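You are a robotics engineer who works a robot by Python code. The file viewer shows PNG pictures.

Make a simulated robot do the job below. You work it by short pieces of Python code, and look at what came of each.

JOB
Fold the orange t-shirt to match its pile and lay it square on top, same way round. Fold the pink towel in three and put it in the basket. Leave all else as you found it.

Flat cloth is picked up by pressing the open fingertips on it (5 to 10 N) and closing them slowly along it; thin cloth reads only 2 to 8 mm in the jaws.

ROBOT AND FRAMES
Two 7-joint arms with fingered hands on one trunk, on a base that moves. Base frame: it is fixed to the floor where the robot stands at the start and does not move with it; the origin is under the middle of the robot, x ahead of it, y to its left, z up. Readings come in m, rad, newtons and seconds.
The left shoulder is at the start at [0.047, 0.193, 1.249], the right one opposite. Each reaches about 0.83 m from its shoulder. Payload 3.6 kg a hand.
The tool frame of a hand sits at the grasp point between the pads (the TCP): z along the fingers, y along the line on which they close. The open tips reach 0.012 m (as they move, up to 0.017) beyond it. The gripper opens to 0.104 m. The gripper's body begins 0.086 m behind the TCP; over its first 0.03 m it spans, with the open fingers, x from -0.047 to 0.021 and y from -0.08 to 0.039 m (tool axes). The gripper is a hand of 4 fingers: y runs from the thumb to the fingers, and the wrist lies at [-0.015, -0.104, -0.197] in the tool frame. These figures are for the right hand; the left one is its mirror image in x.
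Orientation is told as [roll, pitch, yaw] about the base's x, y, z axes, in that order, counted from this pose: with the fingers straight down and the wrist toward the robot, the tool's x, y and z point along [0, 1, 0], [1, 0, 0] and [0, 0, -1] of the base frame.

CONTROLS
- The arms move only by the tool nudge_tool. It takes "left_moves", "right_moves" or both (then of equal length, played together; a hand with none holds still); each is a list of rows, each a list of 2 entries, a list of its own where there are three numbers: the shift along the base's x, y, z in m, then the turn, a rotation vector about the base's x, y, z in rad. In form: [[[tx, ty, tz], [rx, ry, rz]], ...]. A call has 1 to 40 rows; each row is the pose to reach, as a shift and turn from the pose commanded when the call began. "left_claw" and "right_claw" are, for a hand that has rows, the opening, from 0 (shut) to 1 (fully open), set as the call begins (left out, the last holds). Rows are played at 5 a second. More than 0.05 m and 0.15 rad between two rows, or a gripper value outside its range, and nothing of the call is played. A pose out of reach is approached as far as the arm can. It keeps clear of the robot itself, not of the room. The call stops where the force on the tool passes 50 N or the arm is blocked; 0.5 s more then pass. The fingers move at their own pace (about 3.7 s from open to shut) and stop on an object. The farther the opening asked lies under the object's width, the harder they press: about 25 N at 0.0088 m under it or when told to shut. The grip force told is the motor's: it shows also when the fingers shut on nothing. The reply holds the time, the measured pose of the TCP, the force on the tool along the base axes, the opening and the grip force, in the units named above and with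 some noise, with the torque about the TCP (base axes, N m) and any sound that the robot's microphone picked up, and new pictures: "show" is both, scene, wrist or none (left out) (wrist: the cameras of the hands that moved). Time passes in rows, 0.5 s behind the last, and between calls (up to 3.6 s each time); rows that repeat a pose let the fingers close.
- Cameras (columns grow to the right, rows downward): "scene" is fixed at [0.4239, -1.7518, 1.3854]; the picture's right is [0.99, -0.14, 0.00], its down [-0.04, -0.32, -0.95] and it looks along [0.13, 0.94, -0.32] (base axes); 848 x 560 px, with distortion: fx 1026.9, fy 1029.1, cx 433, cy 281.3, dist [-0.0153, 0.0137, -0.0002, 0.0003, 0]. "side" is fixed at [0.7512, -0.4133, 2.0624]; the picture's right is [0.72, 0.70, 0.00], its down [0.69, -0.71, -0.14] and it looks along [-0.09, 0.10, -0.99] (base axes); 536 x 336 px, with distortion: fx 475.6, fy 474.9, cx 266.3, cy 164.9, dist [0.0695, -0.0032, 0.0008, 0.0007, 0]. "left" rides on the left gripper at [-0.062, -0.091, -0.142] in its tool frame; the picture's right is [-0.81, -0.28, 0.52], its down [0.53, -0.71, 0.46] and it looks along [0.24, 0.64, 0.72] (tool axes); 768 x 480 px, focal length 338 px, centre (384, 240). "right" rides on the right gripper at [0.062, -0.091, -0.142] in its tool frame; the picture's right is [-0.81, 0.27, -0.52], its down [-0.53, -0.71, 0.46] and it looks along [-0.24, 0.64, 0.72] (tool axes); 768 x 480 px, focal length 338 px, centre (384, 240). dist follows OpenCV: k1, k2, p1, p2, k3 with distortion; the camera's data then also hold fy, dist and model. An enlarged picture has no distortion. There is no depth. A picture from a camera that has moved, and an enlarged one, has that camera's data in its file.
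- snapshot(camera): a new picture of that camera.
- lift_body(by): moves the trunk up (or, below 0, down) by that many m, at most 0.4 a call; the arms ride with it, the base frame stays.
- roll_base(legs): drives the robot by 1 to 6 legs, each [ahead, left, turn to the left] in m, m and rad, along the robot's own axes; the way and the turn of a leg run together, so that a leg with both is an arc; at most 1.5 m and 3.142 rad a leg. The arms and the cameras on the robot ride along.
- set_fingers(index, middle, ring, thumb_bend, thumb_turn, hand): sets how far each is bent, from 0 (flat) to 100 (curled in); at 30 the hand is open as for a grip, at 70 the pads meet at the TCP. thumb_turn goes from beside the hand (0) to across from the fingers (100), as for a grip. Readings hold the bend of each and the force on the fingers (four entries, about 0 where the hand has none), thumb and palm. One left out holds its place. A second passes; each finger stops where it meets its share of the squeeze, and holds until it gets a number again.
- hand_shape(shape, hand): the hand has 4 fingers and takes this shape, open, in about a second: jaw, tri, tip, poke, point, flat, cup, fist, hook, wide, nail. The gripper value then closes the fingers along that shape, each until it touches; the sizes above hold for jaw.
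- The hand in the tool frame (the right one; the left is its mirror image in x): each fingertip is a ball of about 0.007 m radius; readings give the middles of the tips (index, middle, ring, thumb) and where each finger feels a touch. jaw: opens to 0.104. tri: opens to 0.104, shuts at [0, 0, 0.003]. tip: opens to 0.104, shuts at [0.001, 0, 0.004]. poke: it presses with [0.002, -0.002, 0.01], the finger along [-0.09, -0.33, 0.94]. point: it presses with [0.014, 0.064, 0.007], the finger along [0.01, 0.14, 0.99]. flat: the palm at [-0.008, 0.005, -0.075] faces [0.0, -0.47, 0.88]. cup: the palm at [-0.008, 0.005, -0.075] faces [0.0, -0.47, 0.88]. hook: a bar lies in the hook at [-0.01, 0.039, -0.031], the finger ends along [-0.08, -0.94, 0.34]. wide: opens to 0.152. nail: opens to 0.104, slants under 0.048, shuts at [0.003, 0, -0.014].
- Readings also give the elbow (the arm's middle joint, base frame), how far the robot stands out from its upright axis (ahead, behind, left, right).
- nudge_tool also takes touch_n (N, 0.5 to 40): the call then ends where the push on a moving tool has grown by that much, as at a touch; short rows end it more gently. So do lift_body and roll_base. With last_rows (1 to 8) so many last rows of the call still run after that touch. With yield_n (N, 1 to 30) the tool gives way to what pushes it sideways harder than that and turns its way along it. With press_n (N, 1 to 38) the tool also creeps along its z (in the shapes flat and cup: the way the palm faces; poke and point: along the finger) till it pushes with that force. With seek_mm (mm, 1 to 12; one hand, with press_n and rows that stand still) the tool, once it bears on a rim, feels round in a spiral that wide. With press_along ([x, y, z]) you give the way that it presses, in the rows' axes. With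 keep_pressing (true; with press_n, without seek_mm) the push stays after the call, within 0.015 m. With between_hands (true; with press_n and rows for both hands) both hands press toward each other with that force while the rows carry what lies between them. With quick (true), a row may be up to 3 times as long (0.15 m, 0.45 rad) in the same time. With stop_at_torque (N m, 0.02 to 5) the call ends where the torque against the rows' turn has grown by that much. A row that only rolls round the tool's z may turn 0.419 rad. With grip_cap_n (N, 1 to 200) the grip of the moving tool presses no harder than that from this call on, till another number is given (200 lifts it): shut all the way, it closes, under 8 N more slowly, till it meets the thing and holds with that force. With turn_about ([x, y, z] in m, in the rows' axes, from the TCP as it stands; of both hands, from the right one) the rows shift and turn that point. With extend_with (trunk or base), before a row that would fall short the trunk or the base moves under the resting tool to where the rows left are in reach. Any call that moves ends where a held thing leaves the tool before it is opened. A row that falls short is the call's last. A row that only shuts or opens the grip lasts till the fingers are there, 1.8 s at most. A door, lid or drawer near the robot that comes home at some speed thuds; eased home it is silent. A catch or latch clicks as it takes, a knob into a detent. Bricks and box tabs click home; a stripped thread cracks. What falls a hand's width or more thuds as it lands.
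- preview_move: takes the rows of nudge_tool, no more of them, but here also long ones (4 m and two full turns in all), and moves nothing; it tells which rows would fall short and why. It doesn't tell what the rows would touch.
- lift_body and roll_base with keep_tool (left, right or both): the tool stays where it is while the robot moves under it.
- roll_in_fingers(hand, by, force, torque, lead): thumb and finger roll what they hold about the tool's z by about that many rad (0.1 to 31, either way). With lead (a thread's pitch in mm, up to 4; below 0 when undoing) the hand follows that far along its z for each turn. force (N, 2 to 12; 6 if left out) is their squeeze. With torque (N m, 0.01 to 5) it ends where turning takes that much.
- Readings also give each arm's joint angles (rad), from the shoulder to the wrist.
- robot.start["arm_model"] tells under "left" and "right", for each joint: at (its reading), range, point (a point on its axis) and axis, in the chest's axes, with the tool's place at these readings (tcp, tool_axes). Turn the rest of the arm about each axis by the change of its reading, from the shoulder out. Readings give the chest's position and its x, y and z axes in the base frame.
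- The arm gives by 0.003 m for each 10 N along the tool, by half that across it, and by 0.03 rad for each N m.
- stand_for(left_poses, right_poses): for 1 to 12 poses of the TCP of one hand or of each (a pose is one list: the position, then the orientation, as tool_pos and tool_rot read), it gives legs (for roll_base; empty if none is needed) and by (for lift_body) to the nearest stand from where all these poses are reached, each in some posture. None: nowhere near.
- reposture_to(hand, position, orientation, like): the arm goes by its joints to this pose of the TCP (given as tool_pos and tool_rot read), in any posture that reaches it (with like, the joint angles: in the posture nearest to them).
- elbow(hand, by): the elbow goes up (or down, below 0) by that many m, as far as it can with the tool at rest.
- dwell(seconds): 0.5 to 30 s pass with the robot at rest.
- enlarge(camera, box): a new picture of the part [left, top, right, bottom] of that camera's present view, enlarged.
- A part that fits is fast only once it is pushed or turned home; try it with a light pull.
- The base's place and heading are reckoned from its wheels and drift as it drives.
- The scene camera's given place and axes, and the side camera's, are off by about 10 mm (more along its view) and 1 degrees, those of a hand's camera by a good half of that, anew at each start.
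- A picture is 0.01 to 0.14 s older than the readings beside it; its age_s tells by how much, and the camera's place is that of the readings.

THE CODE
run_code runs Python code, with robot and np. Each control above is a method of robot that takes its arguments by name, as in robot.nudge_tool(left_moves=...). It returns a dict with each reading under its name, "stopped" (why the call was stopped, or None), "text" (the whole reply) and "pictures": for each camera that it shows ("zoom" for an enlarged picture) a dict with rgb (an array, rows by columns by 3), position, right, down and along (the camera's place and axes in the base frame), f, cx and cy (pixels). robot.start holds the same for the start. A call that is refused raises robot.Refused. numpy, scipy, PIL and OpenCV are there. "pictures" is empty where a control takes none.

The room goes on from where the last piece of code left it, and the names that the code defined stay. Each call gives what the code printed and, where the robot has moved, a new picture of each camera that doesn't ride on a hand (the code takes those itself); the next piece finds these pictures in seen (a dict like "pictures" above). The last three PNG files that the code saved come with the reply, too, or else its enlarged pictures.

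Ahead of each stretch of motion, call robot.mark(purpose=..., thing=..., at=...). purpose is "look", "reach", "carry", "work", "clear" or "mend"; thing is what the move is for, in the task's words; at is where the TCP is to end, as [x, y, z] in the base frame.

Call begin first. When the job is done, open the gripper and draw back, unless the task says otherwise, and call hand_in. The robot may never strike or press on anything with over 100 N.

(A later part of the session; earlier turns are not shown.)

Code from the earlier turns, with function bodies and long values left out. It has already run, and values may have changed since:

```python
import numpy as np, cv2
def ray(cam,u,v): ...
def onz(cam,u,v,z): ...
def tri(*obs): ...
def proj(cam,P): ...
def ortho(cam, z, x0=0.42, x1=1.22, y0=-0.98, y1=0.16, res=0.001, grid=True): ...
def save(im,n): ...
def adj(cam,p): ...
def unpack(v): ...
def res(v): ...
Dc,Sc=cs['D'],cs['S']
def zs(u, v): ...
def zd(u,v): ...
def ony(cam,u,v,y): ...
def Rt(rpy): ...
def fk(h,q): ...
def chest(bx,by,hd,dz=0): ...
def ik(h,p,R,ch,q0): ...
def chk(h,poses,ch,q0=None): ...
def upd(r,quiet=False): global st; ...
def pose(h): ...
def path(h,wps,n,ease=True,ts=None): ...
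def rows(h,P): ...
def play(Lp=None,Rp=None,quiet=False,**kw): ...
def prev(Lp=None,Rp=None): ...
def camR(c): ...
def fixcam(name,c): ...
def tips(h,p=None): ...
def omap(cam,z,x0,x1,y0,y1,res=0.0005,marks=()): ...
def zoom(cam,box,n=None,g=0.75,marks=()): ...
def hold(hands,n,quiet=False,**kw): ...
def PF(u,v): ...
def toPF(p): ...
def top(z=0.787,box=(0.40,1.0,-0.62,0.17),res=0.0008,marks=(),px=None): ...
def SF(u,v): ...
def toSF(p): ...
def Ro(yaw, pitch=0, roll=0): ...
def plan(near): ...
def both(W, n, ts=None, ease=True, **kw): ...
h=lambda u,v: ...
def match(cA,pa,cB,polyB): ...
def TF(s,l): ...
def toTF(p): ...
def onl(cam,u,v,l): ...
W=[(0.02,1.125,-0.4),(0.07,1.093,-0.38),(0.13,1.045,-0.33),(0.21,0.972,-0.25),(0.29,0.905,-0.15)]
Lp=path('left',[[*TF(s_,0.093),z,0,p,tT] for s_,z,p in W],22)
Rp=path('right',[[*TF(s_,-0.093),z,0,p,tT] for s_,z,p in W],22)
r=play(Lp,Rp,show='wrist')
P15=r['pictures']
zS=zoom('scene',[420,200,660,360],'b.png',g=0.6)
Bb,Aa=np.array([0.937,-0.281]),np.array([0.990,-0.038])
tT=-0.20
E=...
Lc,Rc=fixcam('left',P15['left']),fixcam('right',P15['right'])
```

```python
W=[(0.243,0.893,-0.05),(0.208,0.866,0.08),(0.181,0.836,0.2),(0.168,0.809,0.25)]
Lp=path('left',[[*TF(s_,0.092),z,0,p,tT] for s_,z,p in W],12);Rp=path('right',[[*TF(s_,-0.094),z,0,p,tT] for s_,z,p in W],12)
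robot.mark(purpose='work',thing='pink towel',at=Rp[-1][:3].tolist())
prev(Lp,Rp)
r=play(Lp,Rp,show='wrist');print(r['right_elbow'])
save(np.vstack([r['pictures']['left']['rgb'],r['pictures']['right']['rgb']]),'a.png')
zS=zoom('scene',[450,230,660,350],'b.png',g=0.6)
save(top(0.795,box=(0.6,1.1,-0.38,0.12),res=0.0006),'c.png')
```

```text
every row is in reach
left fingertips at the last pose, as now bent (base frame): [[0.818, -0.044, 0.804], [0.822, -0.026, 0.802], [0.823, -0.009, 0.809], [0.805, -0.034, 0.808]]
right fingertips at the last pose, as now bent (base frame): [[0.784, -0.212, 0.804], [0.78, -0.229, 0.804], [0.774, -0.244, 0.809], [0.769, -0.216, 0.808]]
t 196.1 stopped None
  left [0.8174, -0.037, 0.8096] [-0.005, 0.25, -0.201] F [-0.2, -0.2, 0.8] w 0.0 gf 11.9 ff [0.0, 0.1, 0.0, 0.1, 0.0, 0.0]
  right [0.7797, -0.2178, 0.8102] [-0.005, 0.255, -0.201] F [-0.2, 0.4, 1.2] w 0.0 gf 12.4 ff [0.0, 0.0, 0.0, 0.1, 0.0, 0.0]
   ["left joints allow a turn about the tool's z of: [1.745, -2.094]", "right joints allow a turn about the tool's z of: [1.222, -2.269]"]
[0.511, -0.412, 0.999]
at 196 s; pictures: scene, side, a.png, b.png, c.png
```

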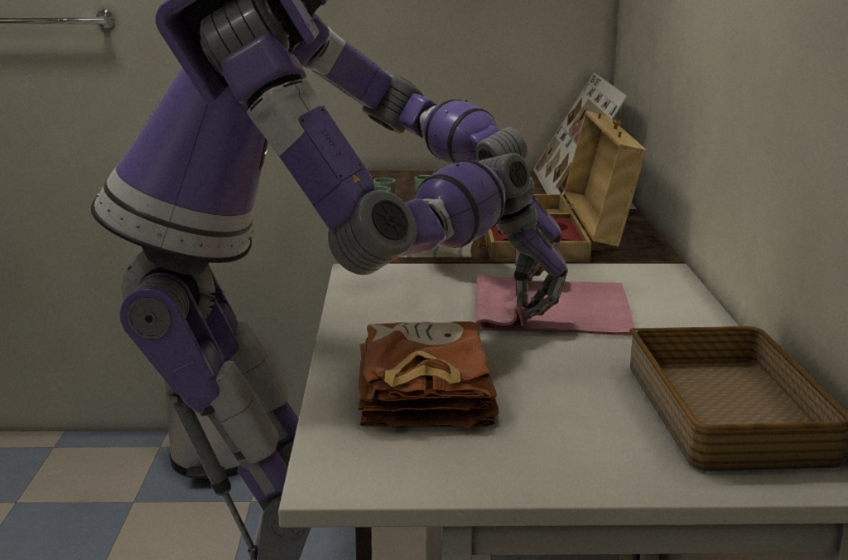

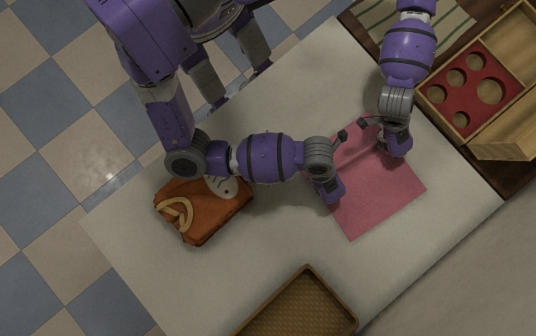

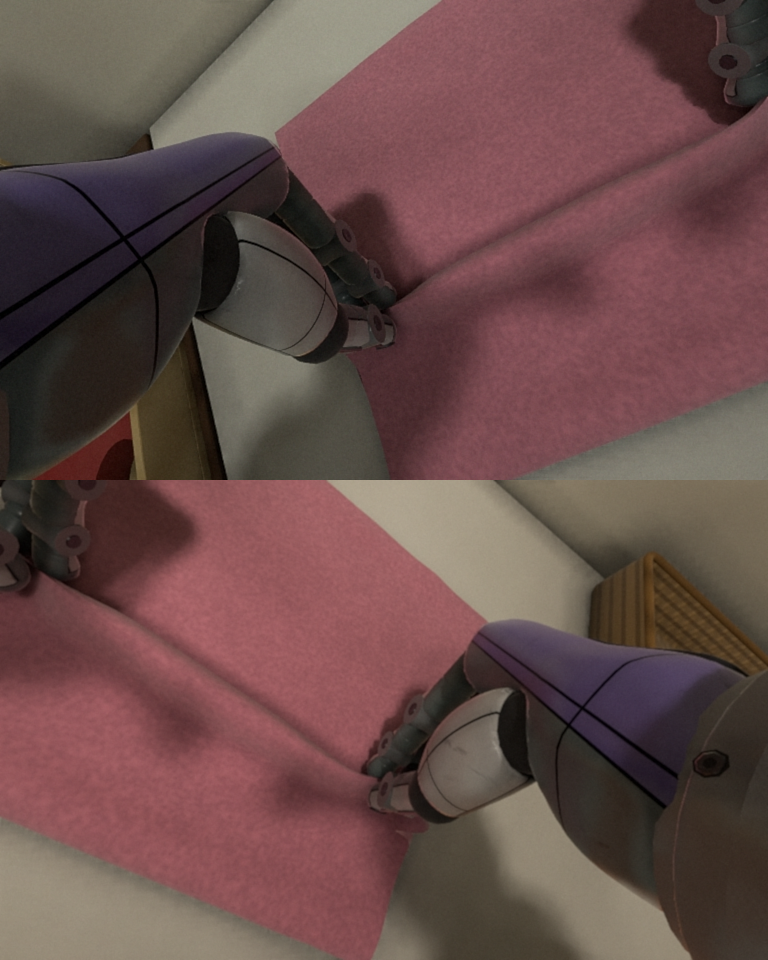

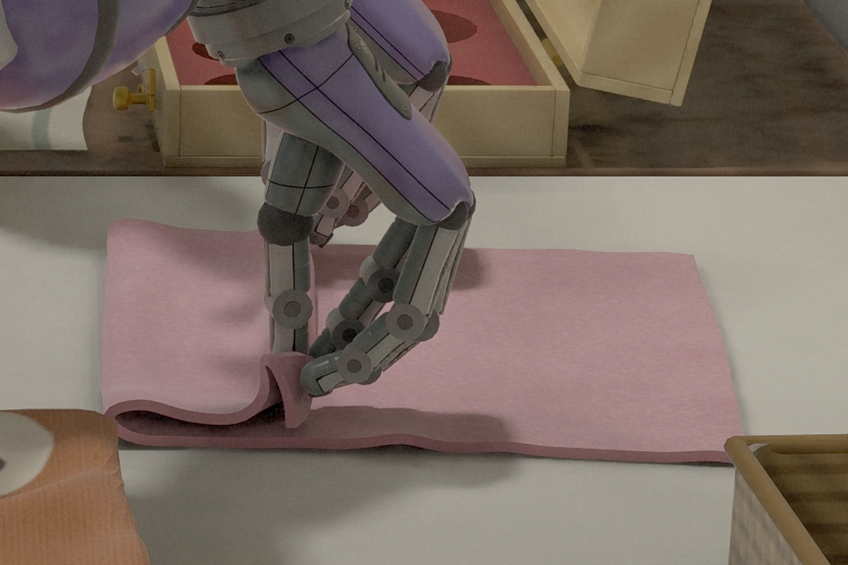

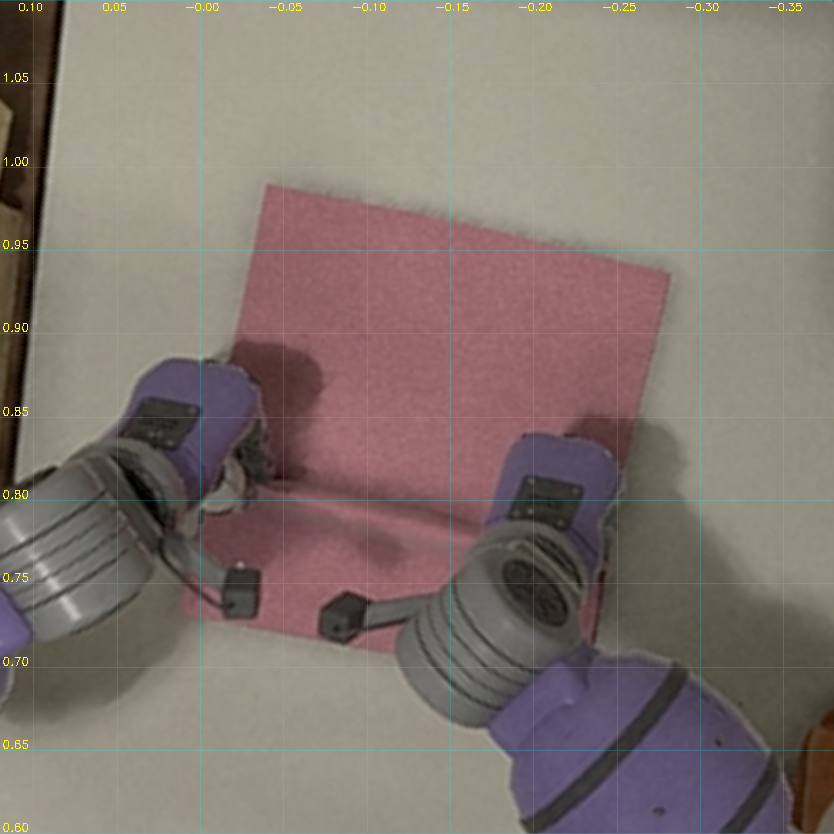

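```python
robot.mark(purpose='clear',thing='pink towel',at=[*TF(0.15,-0.094),0.845])
W=[(0.165,0.814,0.22),(0.156,0.818,0.12),(0.152,0.826,0.05),(0.148,0.845,0.0)]
ts=[0,2,5,7.5,10]
Lp=path('left',[[*TF(s_,0.092),z,0,p,tT] for s_,z,p in W],10,ts=ts,ease=False);Rp=path('right',[[*TF(s_,-0.094),z,0,p,tT] for s_,z,p in W],10,ts=ts,ease=False)
r=play(Lp,Rp,left_claw=0.33,right_claw=0.33,show='wrist')
save(np.vstack([r['pictures']['left']['rgb'],r['pictures']['right']['rgb']]),'a.png')
zS=zoom('scene',[450,230,660,350],'b.png',g=0.6)
save(top(0.795,box=(0.6,1.1,-0.38,0.12),res=0.0006),'c.png')
```

```text
t 198.7 stopped None
  left [0.8367, -0.0391, 0.8438] [0.003, 0.003, -0.199] F [0.2, 0.3, -0.5] w 0.0338 gf 0.1 ff [0.0, 0.1, 0.1, 0.0, 0.0, 0.0]
  right [0.7997, -0.2228, 0.8435] [0.002, 0.002, -0.199] F [-0.1, 0.2, -0.2] w 0.034 gf 0.1 ff [0.0, 0.0, 0.0, 0.0, 0.0, 0.0]
   ["left joints allow a turn about the tool's z of: [2.793, -2.443]", "right joints allow a turn about the tool's z of: [1.222, -3.665]"]
at 199 s; pictures: scene, side, a.png, b.png, c.png
```

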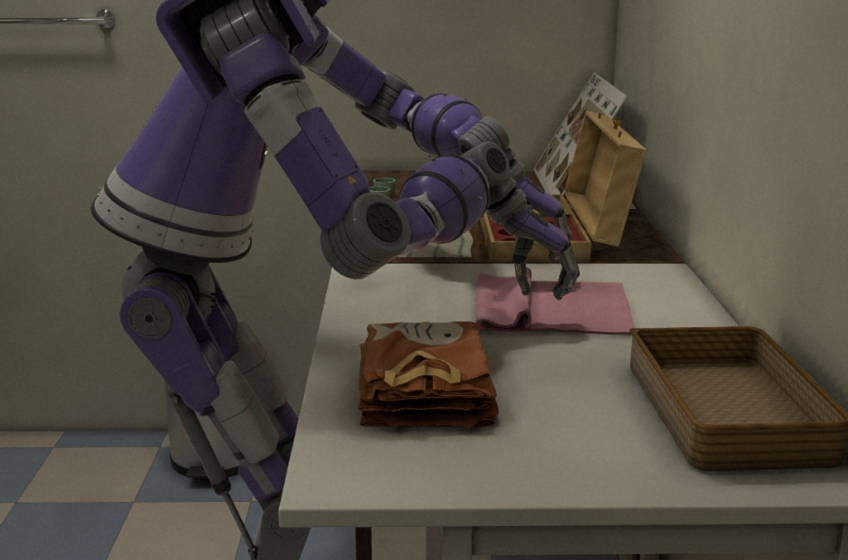

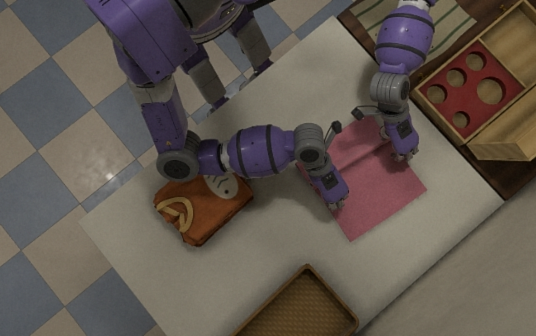

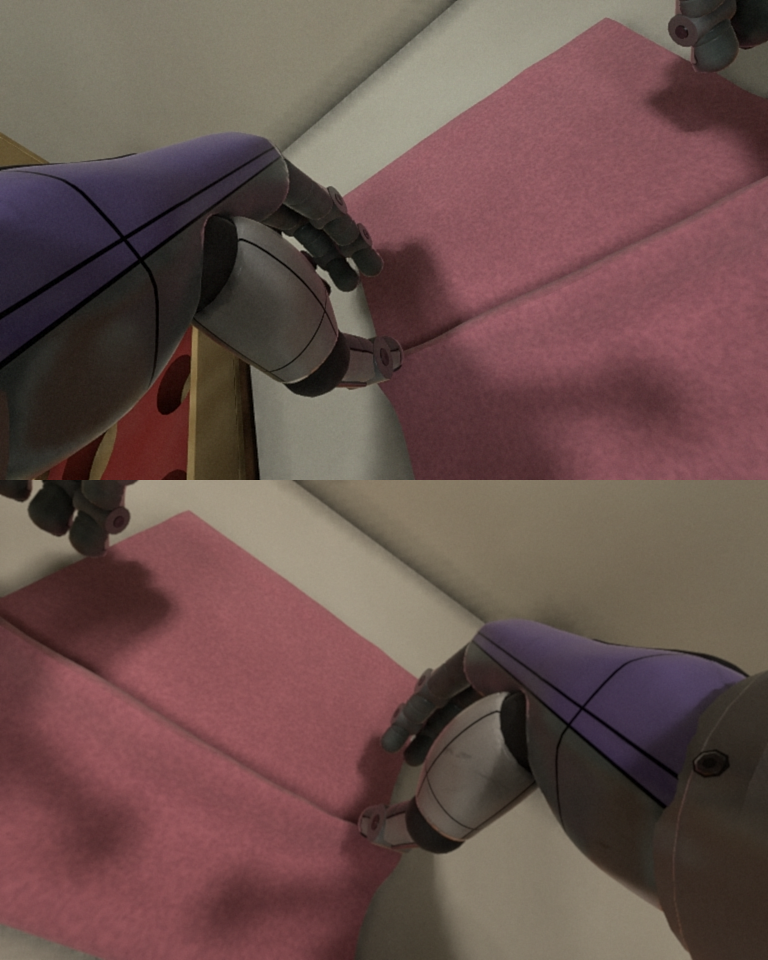

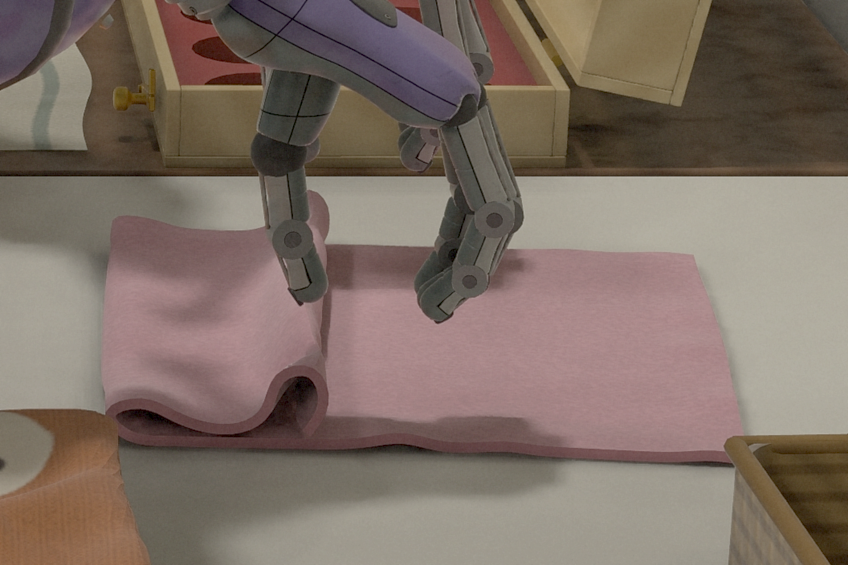

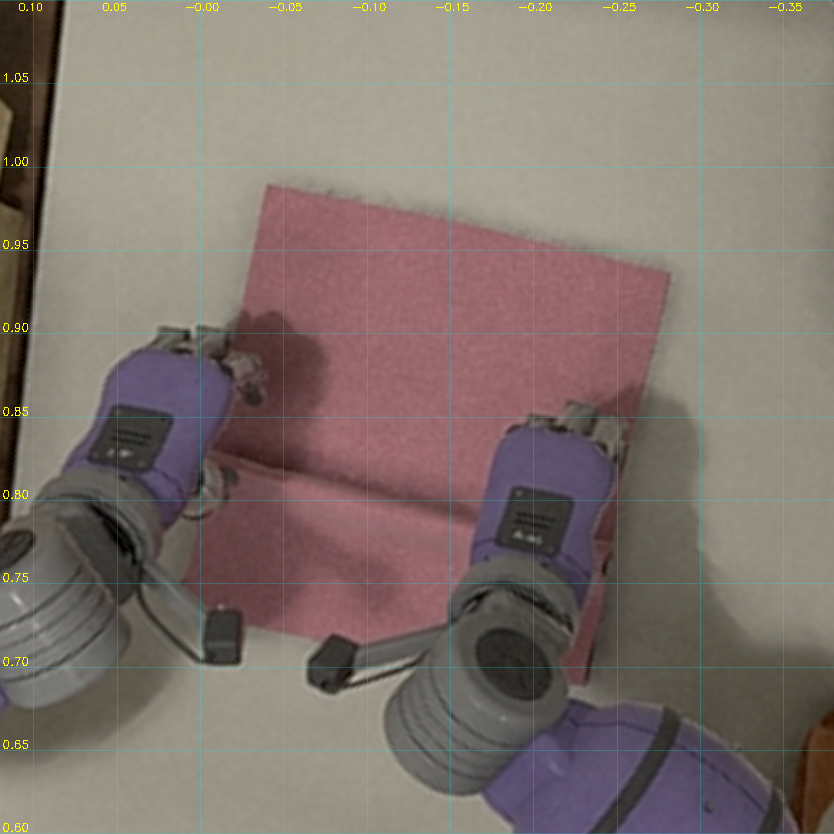

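```python
for u,v in[(297,368),(326,400),(310,437),(268,400),(108,412)]: p=onl(zS,u,v,-0.122);print(p,toTF(p))
for u,v in[(318,193),(329,215),(113,222)]: p=onl(zS,u,v,0.122);print(p,toTF(p))
robot.mark(purpose='mend',thing='pink towel',at=[*TF(0.170,-0.094),0.809])
Lp=path('left',[[*TF(0.168,0.092),0.832,0,0,tT],[*TF(0.170,0.092),0.808,0,0,tT]],5);Rp=path('right',[[*TF(0.168,-0.094),0.832,0,0,tT],[*TF(0.170,-0.094),0.808,0,0,tT]],5)
r=play(Lp,Rp)
zS=zoom('scene',[460,260,580,345],'a.png',g=0.6)
```

```text
[ 0.7638 -0.2435  0.822 ] [ 0.179 -0.122]
[ 0.7754 -0.2459  0.8088] [ 0.1672 -0.122 ]
[ 0.7697 -0.2447  0.7929] [ 0.173 -0.122]
[ 0.753  -0.2413  0.8081] [ 0.1901 -0.122 ]
[ 0.6909 -0.2287  0.8011] [ 0.2534 -0.122 ]
[ 0.8246 -0.0069  0.8171] [0.1665 0.122 ]
[ 0.8298 -0.0079  0.8068] [0.1612 0.122 ]
[0.7342 0.0115 0.8009] [0.2587 0.122 ]
t 200.1 stopped None
  left [0.8158, -0.0358, 0.808] [0.002, 0.005, -0.197] F [-0.2, 0.2, 0.1] w 0.0338 gf 0.0 ff [0.0, 0.0, 0.0, 0.1, 0.0, 0.0]
  right [0.7785, -0.2173, 0.808] [0.002, -0.007, -0.197] F [-0.1, -0.1, -0.4] w 0.0338 gf 0.0 ff [0.0, 0.0, 0.0, 0.0, 0.0, 0.0]
   ["left joints allow a turn about the tool's z of: [0.873, -2.443]", "right joints allow a turn about the tool's z of: [1.396, -3.84]"]
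at 200 s; pictures: scene, side, a.png
```

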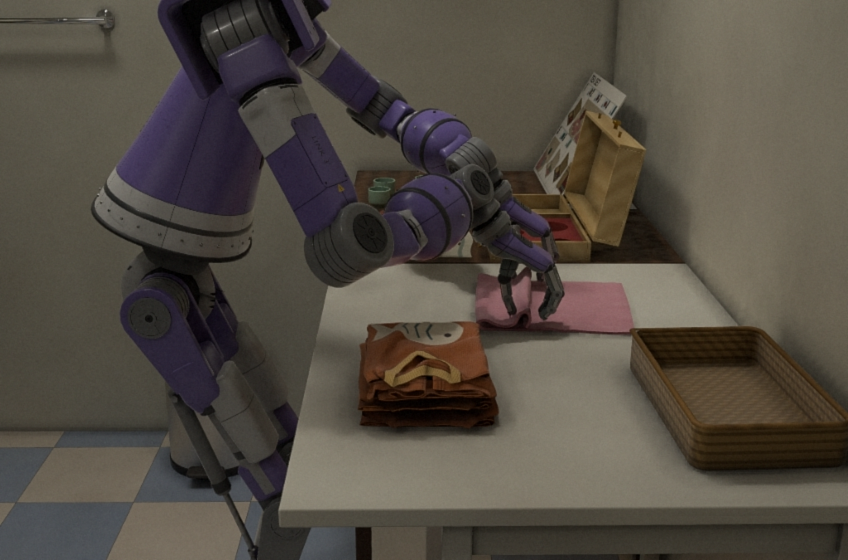

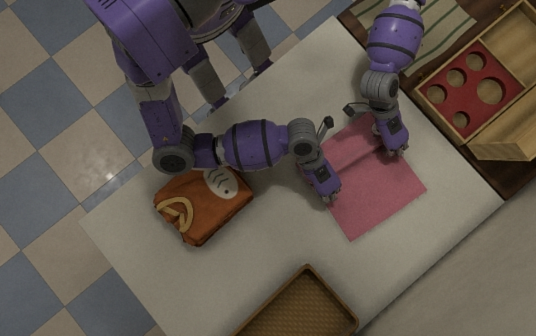

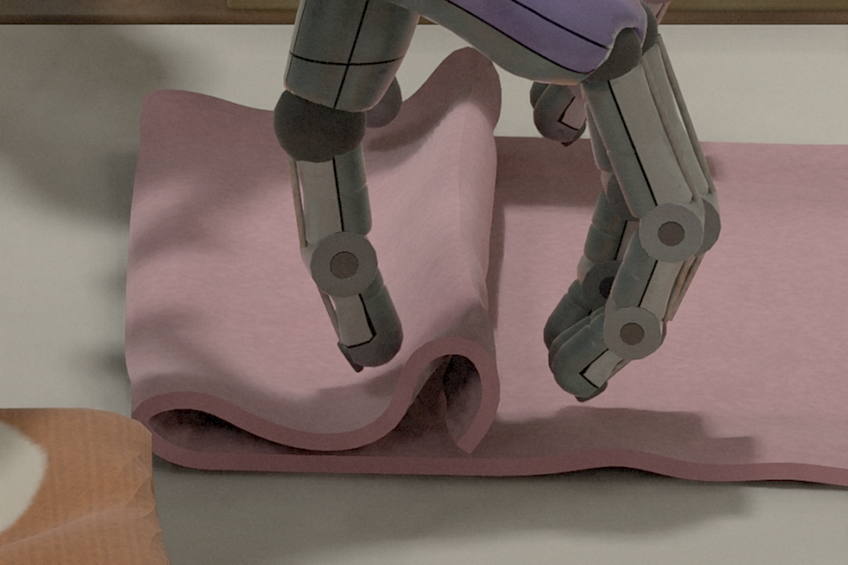

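```python
def tp(W,n,ts=None,ease=True,lL=0.092,lR=-0.094):
    return path('left',[[*TF(s_,lL),z,0,p,tT] for s_,z,p in W],n,ts=ts,ease=ease),path('right',[[*TF(s_,lR),z,0,p,tT] for s_,z,p in W],n,ts=ts,ease=ease)
Lp,Rp=tp([(0.171,0.803,0),(0.171,0.803,0)],7,ts=[0,1,7],ease=False)
r=play(Lp,Rp,left_claw=0,right_claw=0,grip_cap_n=10)
print(r['left_fingertips'],r['right_fingertips'])
Lp,Rp=tp([(0.166,0.822,-0.15),(0.150,0.828,-0.5)],5)
r=play(Lp,Rp)
zS=zoom('scene',[460,250,590,345],'a.png',g=0.6)
```

```text
t 202.0 stopped None
  left [0.8135, -0.0358, 0.8038] [0.002, -0.004, -0.199] F [-0.6, -0.2, 0.8] w 0.0 gf 10.2 ff [0.0, 0.0, 0.0, 0.1, 0.0, 0.0]
  right [0.7775, -0.2178, 0.8041] [0.002, 0.002, -0.197] F [-0.5, 0.1, 0.9] w 0.0 gf 10.0 ff [0.1, 0.1, 0.0, 0.1, 0.0, 0.0]
   ["left joints allow a turn about the tool's z of: [0.698, -2.443]", "right joints allow a turn about the tool's z of: [1.396, -3.84]"]
[[-0.0063, 0.0047, 0.0053], [0.011, 0.0051, 0.0049], [0.0278, 0.001, 0.0006], [0.0, -0.0131, 0.0036]] [[0.0066, 0.0051, 0.005], [-0.0111, 0.0038, 0.0051], [-0.0275, -0.0007, -0.0003], [0.001, -0.0124, 0.0044]]
t 203.5 stopped None
  left [0.8348, -0.0395, 0.8282] [-0.002, -0.497, -0.206] F [-0.3, -0.3, -0.3] w 0.0 gf 10.1 ff [0.1, 0.1, 0.1, 0.0, 0.0, 0.0]
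  right [0.7977, -0.2224, 0.8279] [0.002, -0.499, -0.208] F [0.1, 0.1, -0.2] w 0.0 gf 10.1 ff [0.0, 0.0, 0.1, 0.1, 0.0, 0.1]
   ["left joints allow a turn about the tool's z of: [5.585, -3.316]", "right joints allow a turn about the tool's z of: [2.094, -1.92]"]
at 203 s; pictures: scene, side, a.png
```

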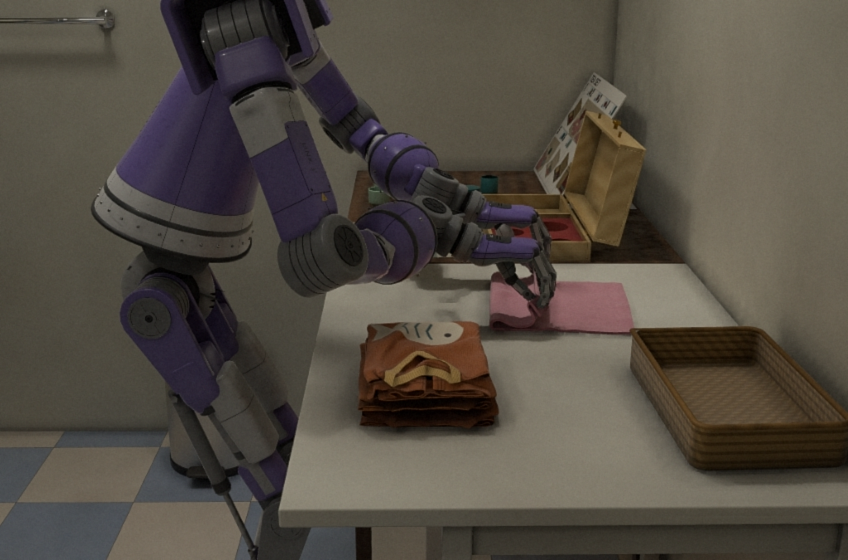

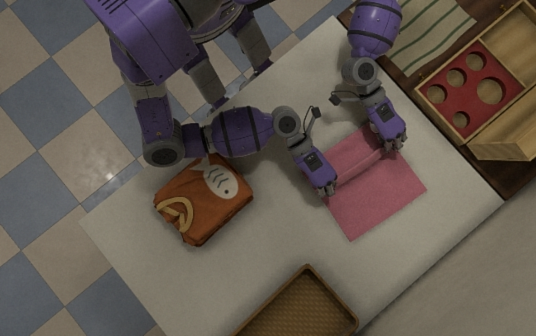

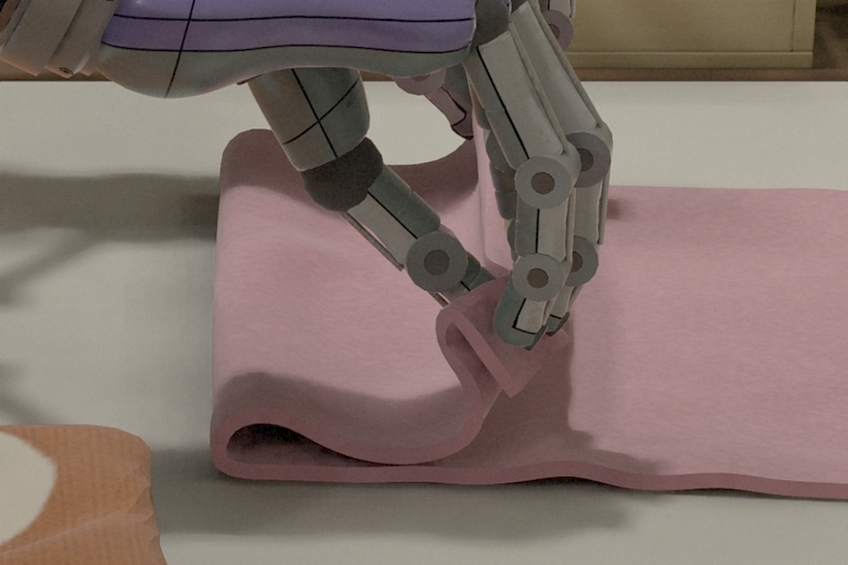

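```python
Lp,Rp=tp([(0.170,0.829,-0.5),(0.176,0.818,-0.5),(0.176,0.807,-0.5)],6)
r=play(Lp,Rp)
zS=zoom('scene',[460,250,590,345],'a.png',g=0.6)
robot.mark(purpose='clear',thing='pink towel',at=[*TF(0.16,-0.094),0.845])
Lp,Rp=tp([(0.174,0.809,-0.42),(0.168,0.811,-0.22),(0.165,0.822,-0.08),(0.160,0.845,0.0)],10,ts=[0,2,5,7.5,10],ease=False)
r=play(Lp,Rp,left_claw=0.33,right_claw=0.33,show='wrist');print(r['right_elbow'])
zS=zoom('scene',[450,240,660,350],'b.png',g=0.6)
save(top(0.795,box=(0.6,1.1,-0.38,0.12),res=0.0006),'c.png')
```

```text
t 205.1 stopped None
  left [0.8091, -0.0344, 0.8071] [-0.002, -0.503, -0.195] F [-0.7, 0.3, 1.9] w 0.0 gf 9.7 ff [0.1, 0.0, 0.0, 0.1, 0.0, 0.0]
  right [0.7717, -0.2162, 0.8068] [-0.002, -0.499, -0.199] F [-0.2, 0.6, 1.5] w 0.0 gf 10.4 ff [0.0, 0.0, 0.0, 0.1, 0.1, 0.0]
   ["left joints allow a turn about the tool's z of: [5.411, -3.316]", "right joints allow a turn about the tool's z of: [2.094, -2.094]"]
t 207.5 stopped None
  left [0.8258, -0.0375, 0.844] [-0.002, -0.002, -0.204] F [-0.3, 0.0, -0.2] w 0.0352 gf 0.1 ff [0.0, 0.0, 0.0, 0.1, 0.0, 0.0]
  right [0.7875, -0.2195, 0.8448] [0.0, 0.0, -0.201] F [0.0, 0.1, -0.4] w 0.0345 gf 0.0 ff [0.0, 0.1, 0.0, 0.0, 0.0, 0.0]
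   ["left joints allow a turn about the tool's z of: [3.491, -2.269]", "right joints allow a turn about the tool's z of: [1.222, -3.84]"]
[0.495, -0.43, 0.996]
at 208 s; pictures: scene, side, a.png, b.png, c.png
```

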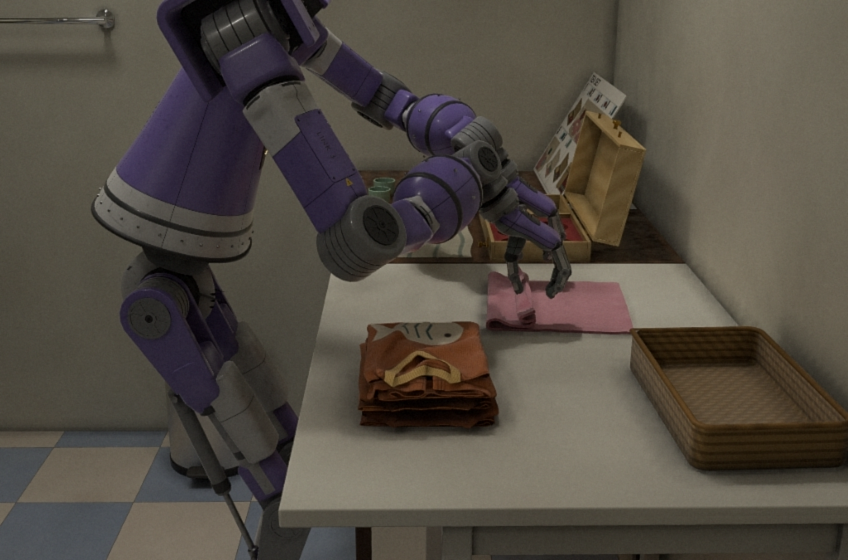

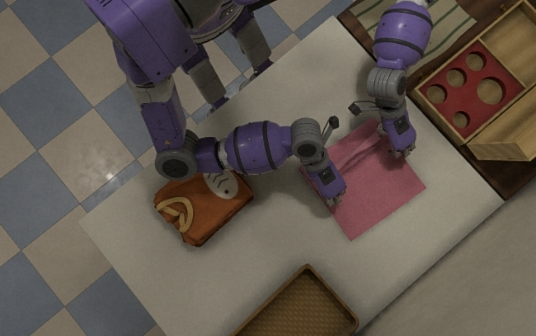

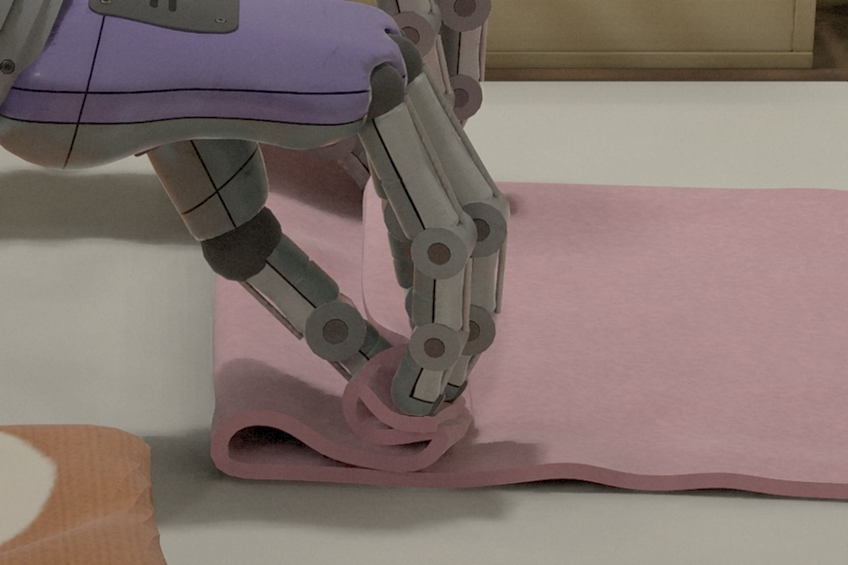

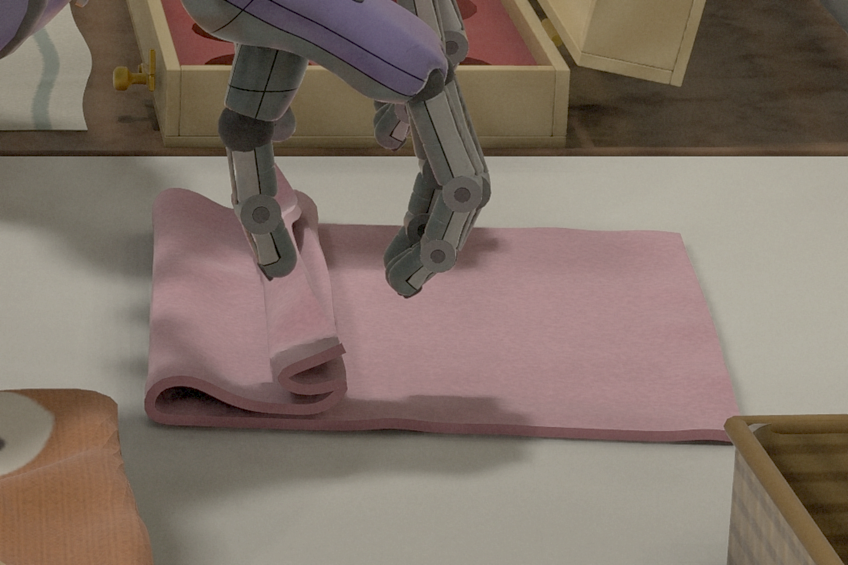

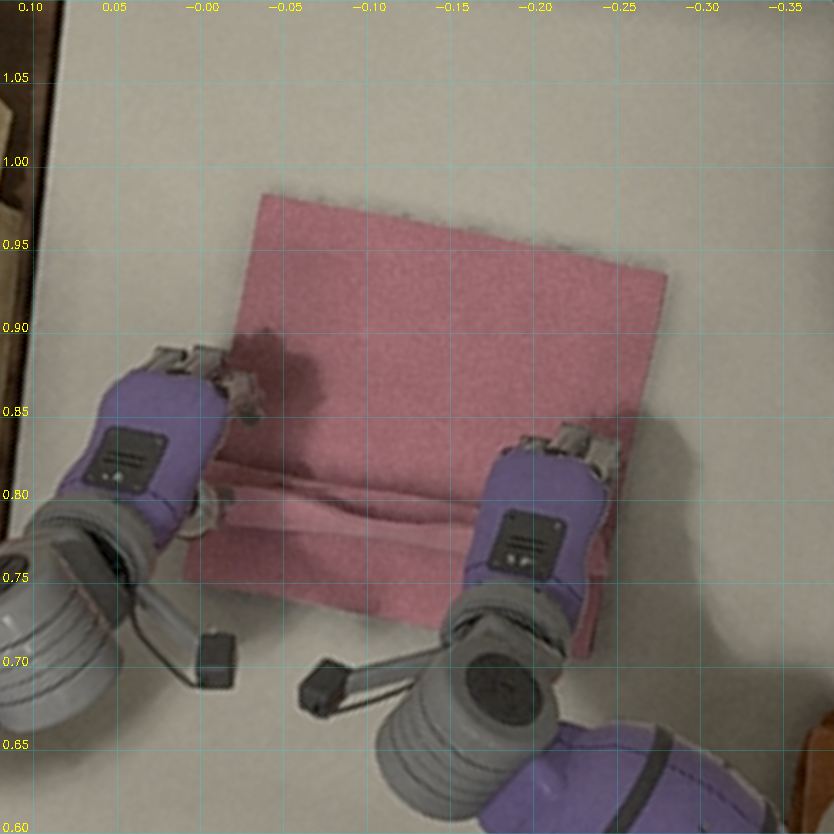

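```python
zS=zoom('scene',[470,262,560,340],'a.png',g=0.55)
zL=zoom('left',[330,150,768,480],'b.png',g=0.7)
zR=zoom('right',[0,150,440,480],'c.png',g=0.7)
Bb,Aa=np.array([0.935,-0.279]),np.array([0.984,-0.037]);F=(Aa+Bb)/2
print(toTF(pose('left')),toTF(pose('right')))
```

```text
[0.155  0.0915] [ 0.1564 -0.0944]
at 208 s; pictures: a.png, b.png, c.png
```

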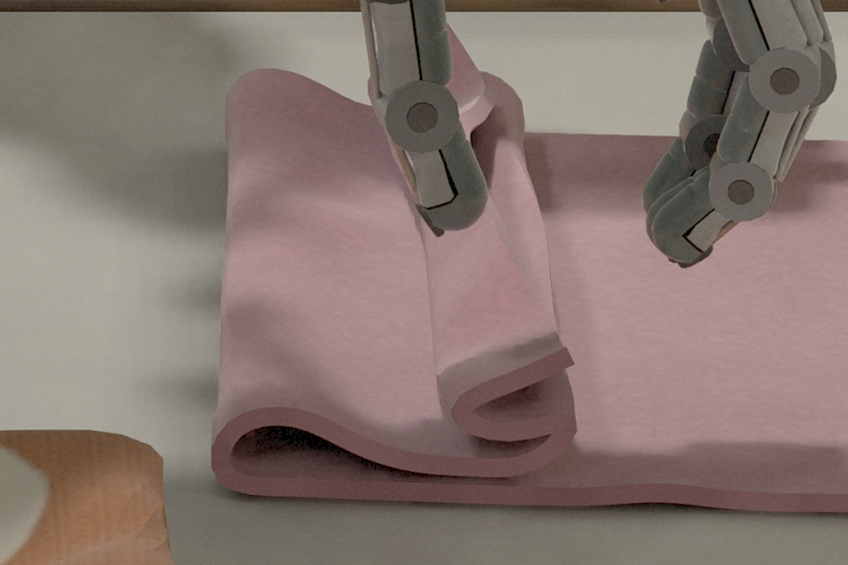

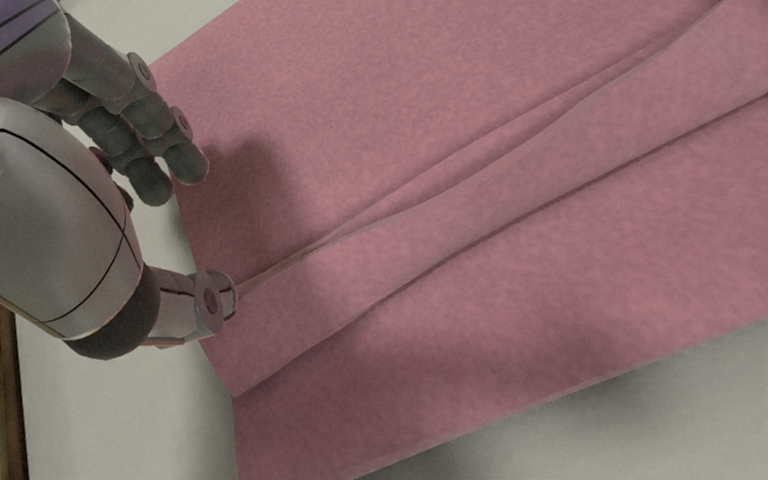

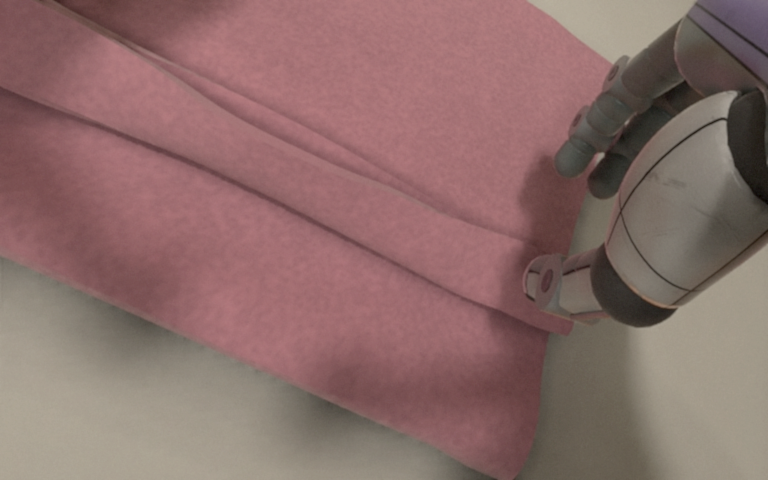

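```python
for n,(u,v) in [('edge',(570,355)),('apex',(453,410)),('lowbend',(577,425)),('fold',(212,460)),('looptop',(280,408))]: p=onl(zS,u,v,-0.122);print(n,p,toTF(p))
for n,(u,v) in [('ltop',(450,28)),('llow',(523,105)),('lfold',(226,105))]: p=onl(zS,u,v,0.122);print(n,p,toTF(p))
for n,c,u,v,z in[('L edge',zL,280,268,0.818),('L apex',zL,300,360,0.805),('R edge',zR,490,228,0.815),('R apex',zR,490,305,0.805)]: p=onz(c,u,v,z);print(n,p,toTF(p))
```

```text
edge [ 0.7819 -0.2465  0.8226] [ 0.1565 -0.122 ]
apex [ 0.7572 -0.2415  0.809 ] [ 0.1817 -0.122 ]
lowbend [ 0.7839 -0.2469  0.8063] [ 0.1544 -0.122 ]
fold [ 0.7054 -0.231   0.7955] [ 0.2345 -0.122 ]
looptop [ 0.7199 -0.2339  0.8083] [ 0.2198 -0.122 ]
ltop [ 0.8065 -0.0025  0.82  ] [0.1809 0.122 ]
llow [ 0.825  -0.0063  0.8001] [0.162 0.122]
lfold [0.7519 0.0086 0.7981] [0.2366 0.122 ]
L edge [ 0.8069 -0.0503  0.818 ] [0.1709 0.0753]
L apex [ 0.7823 -0.0355  0.805 ] [0.198  0.0848]
R edge [ 0.7892 -0.2008  0.815 ] [ 0.1584 -0.0758]
R apex [ 0.7629 -0.211   0.805 ] [ 0.1822 -0.091 ]
at 208 s; pictures: none, as the robot has not moved
```

```python
robot.mark(purpose='mend',thing='pink towel',at=[*TF(0.176,-0.092),0.80])
ts=[0,3,5.5,8]
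Lp=path('left',[[*TF(0.204,0.088),0.842,0,-0.08,tT],[*TF(0.204,0.088),0.822,0,-0.1,tT],[*TF(0.196,0.088),0.803,0,-0.08,tT]],8,ts=ts,ease=False)
Rp=path('right',[[*TF(0.192,-0.090),0.842,0,-0.08,tT],[*TF(0.192,-0.090),0.822,0,-0.1,tT],[*TF(0.185,-0.090),0.803,0,-0.08,tT]],8,ts=ts,ease=False)
r=play(Lp,Rp,left_claw=0.26,right_claw=0.26)
r=hold(['left','right'],4,press_n=5,show='wrist')
zS=zoom('scene',[470,262,560,340],'a.png',g=0.55)
zL=zoom('left',[280,200,580,420],'b.png',g=0.6)
zR=zoom('right',[200,200,500,420],'c.png',g=0.6)
```

```text
t 210.1 stopped None
  left [0.7841, -0.0332, 0.8046] [0.002, -0.084, -0.197] F [-1.4, 0.1, 3.1] w 0.0251 gf 0.0 ff [0.0, 0.0, 0.0, 0.0, 0.1, 0.0]
  right [0.7607, -0.2095, 0.8036] [0.0, -0.08, -0.199] F [-0.6, 0.2, 1.3] w 0.0276 gf 0.1 ff [0.0, 0.1, 0.1, 0.1, 0.0, 0.0]
   ["left joints allow a turn about the tool's z of: [0.873, -1.396]", "right joints allow a turn about the tool's z of: [1.396, -4.189]"]
t 211.4 stopped None
  left [0.785, -0.0327, 0.8033] [0.002, -0.087, -0.197] F [0.0, -0.8, 3.0] w 0.0285 gf 6.8 ff [0.0, 0.1, 0.0, 0.0, 0.0, 0.1]
  right [0.7614, -0.2103, 0.8016] [-0.002, -0.082, -0.201] F [-1.9, 0.7, 4.0] w 0.0258 gf 0.1 ff [0.0, 0.1, 0.0, 0.0, 0.1, 0.1]
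   ["left joints allow a turn about the tool's z of: [0.873, -1.396]", "right joints allow a turn about the tool's z of: [1.396, -4.189]"]
at 212 s; pictures: scene, side, a.png, b.png, c.png
```

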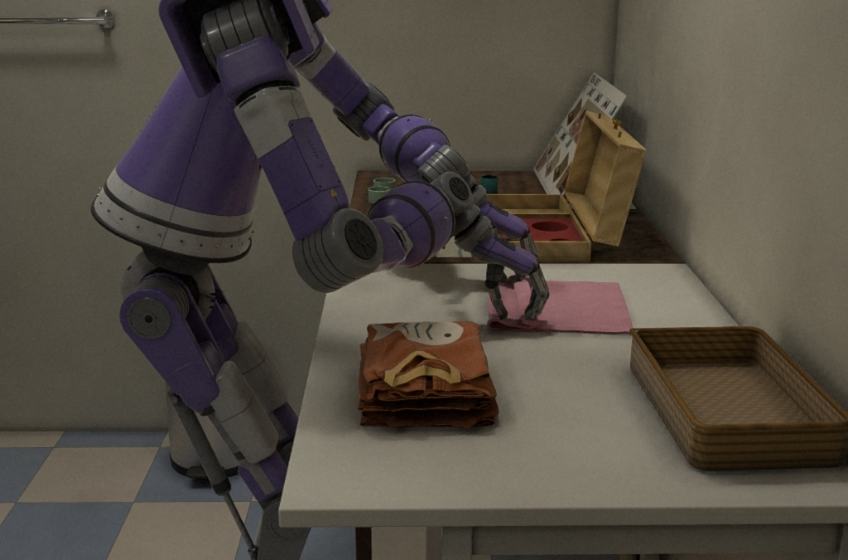

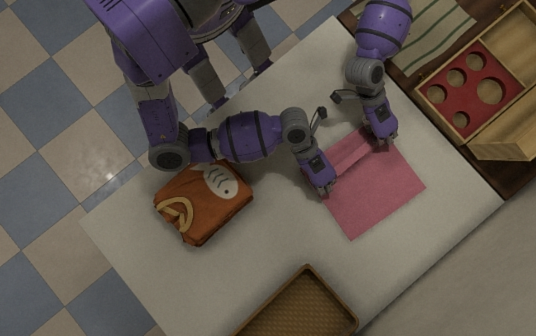

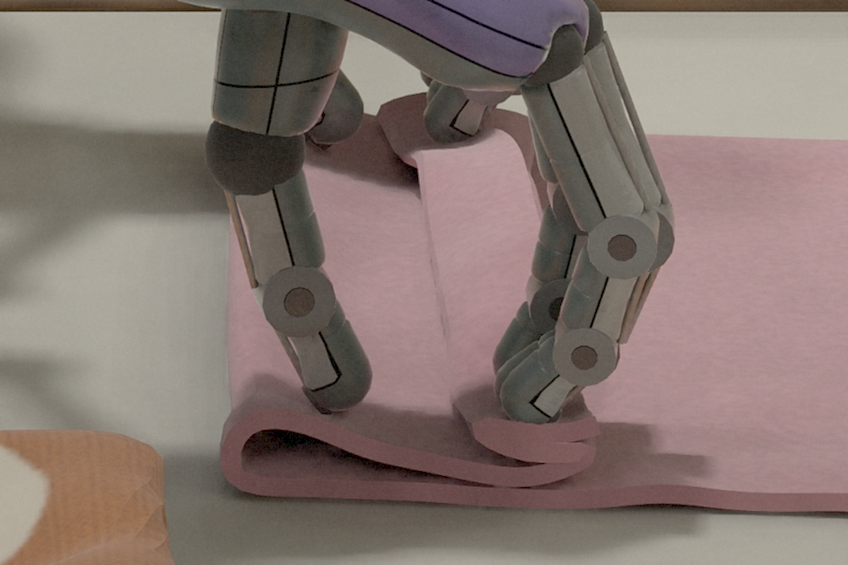

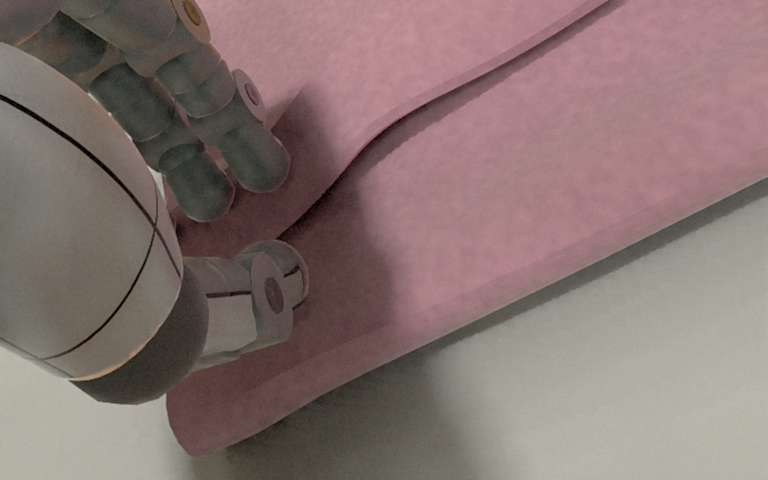

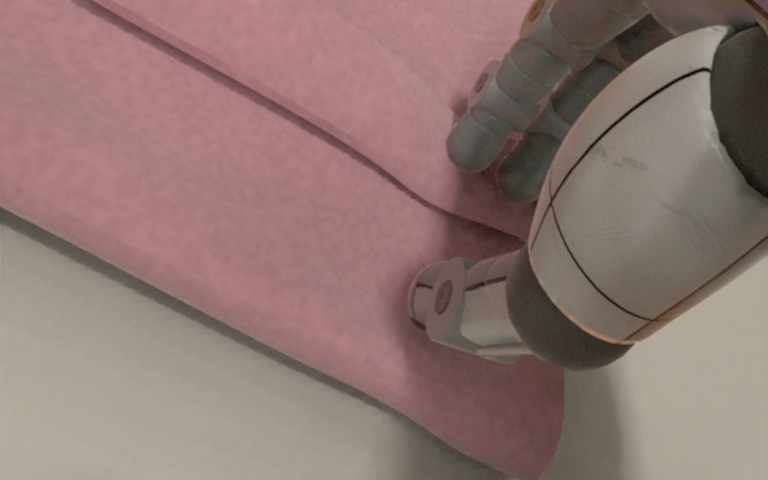

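```python
Lp=path('left',[[*TF(0.196,0.088),0.8008,0,-0.17,tT]],2,ease=False);Rp=path('right',[[*TF(0.185,-0.090),0.8003,0,-0.17,tT]],2,ease=False)
r=play(Lp,Rp)
Lp=path('left',[[*TF(0.188,0.088),0.7998,0,-0.085,tT],[*TF(0.180,0.088),0.798,0,-0.02,tT]],11,ts=[0,1,2],ease=False)
Rp=path('right',[[*TF(0.179,-0.090),0.7993,0,-0.085,tT],[*TF(0.174,-0.090),0.7975,0,-0.02,tT]],11,ts=[0,1,2],ease=False)
r=play(Lp,Rp,left_claw=0.87,right_claw=0.79,show='wrist')
zS=zoom('scene',[460,250,640,350],'a.png',g=0.55)
save(np.vstack([r['pictures']['left']['rgb'],r['pictures']['right']['rgb']]),'b.png')
save(top(0.795,box=(0.6,1.1,-0.38,0.12),res=0.0006),'c.png')
```

```text
t 212.6 stopped None
  left [0.785, -0.033, 0.8016] [0.002, -0.166, -0.204] F [0.1, 0.8, 4.5] w 0.0205 gf 0.6 ff [0.0, 0.1, 0.0, 0.0, 0.1, 0.0]
  right [0.7596, -0.209, 0.8008] [0.003, -0.173, -0.195] F [-0.7, 0.1, 4.4] w 0.0281 gf 0.0 ff [0.1, 0.0, 0.0, 0.1, 0.0, 0.1]
   ["left joints allow a turn about the tool's z of: [1.047, -1.571]", "right joints allow a turn about the tool's z of: [1.745, -4.538]"]
t 215.3 stopped None
  left [0.7999, -0.0355, 0.7969] [0.0, -0.01, -0.199] F [-1.5, 0.3, 3.2] w 0.0881 gf 0.0 ff [0.0, 0.1, 0.0, 0.0, 0.0, 0.0]
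  right [0.771, -0.211, 0.7964] [-0.003, -0.014, -0.202] F [-1.3, 0.2, 3.0] w 0.0805 gf 0.0 ff [0.1, 0.0, 0.1, 0.0, 0.0, 0.1]
   ["left joints allow a turn about the tool's z of: [0.873, -2.269]", "right joints allow a turn about the tool's z of: [1.396, -3.84]"]
at 215 s; pictures: scene, side, a.png, b.png, c.png
```

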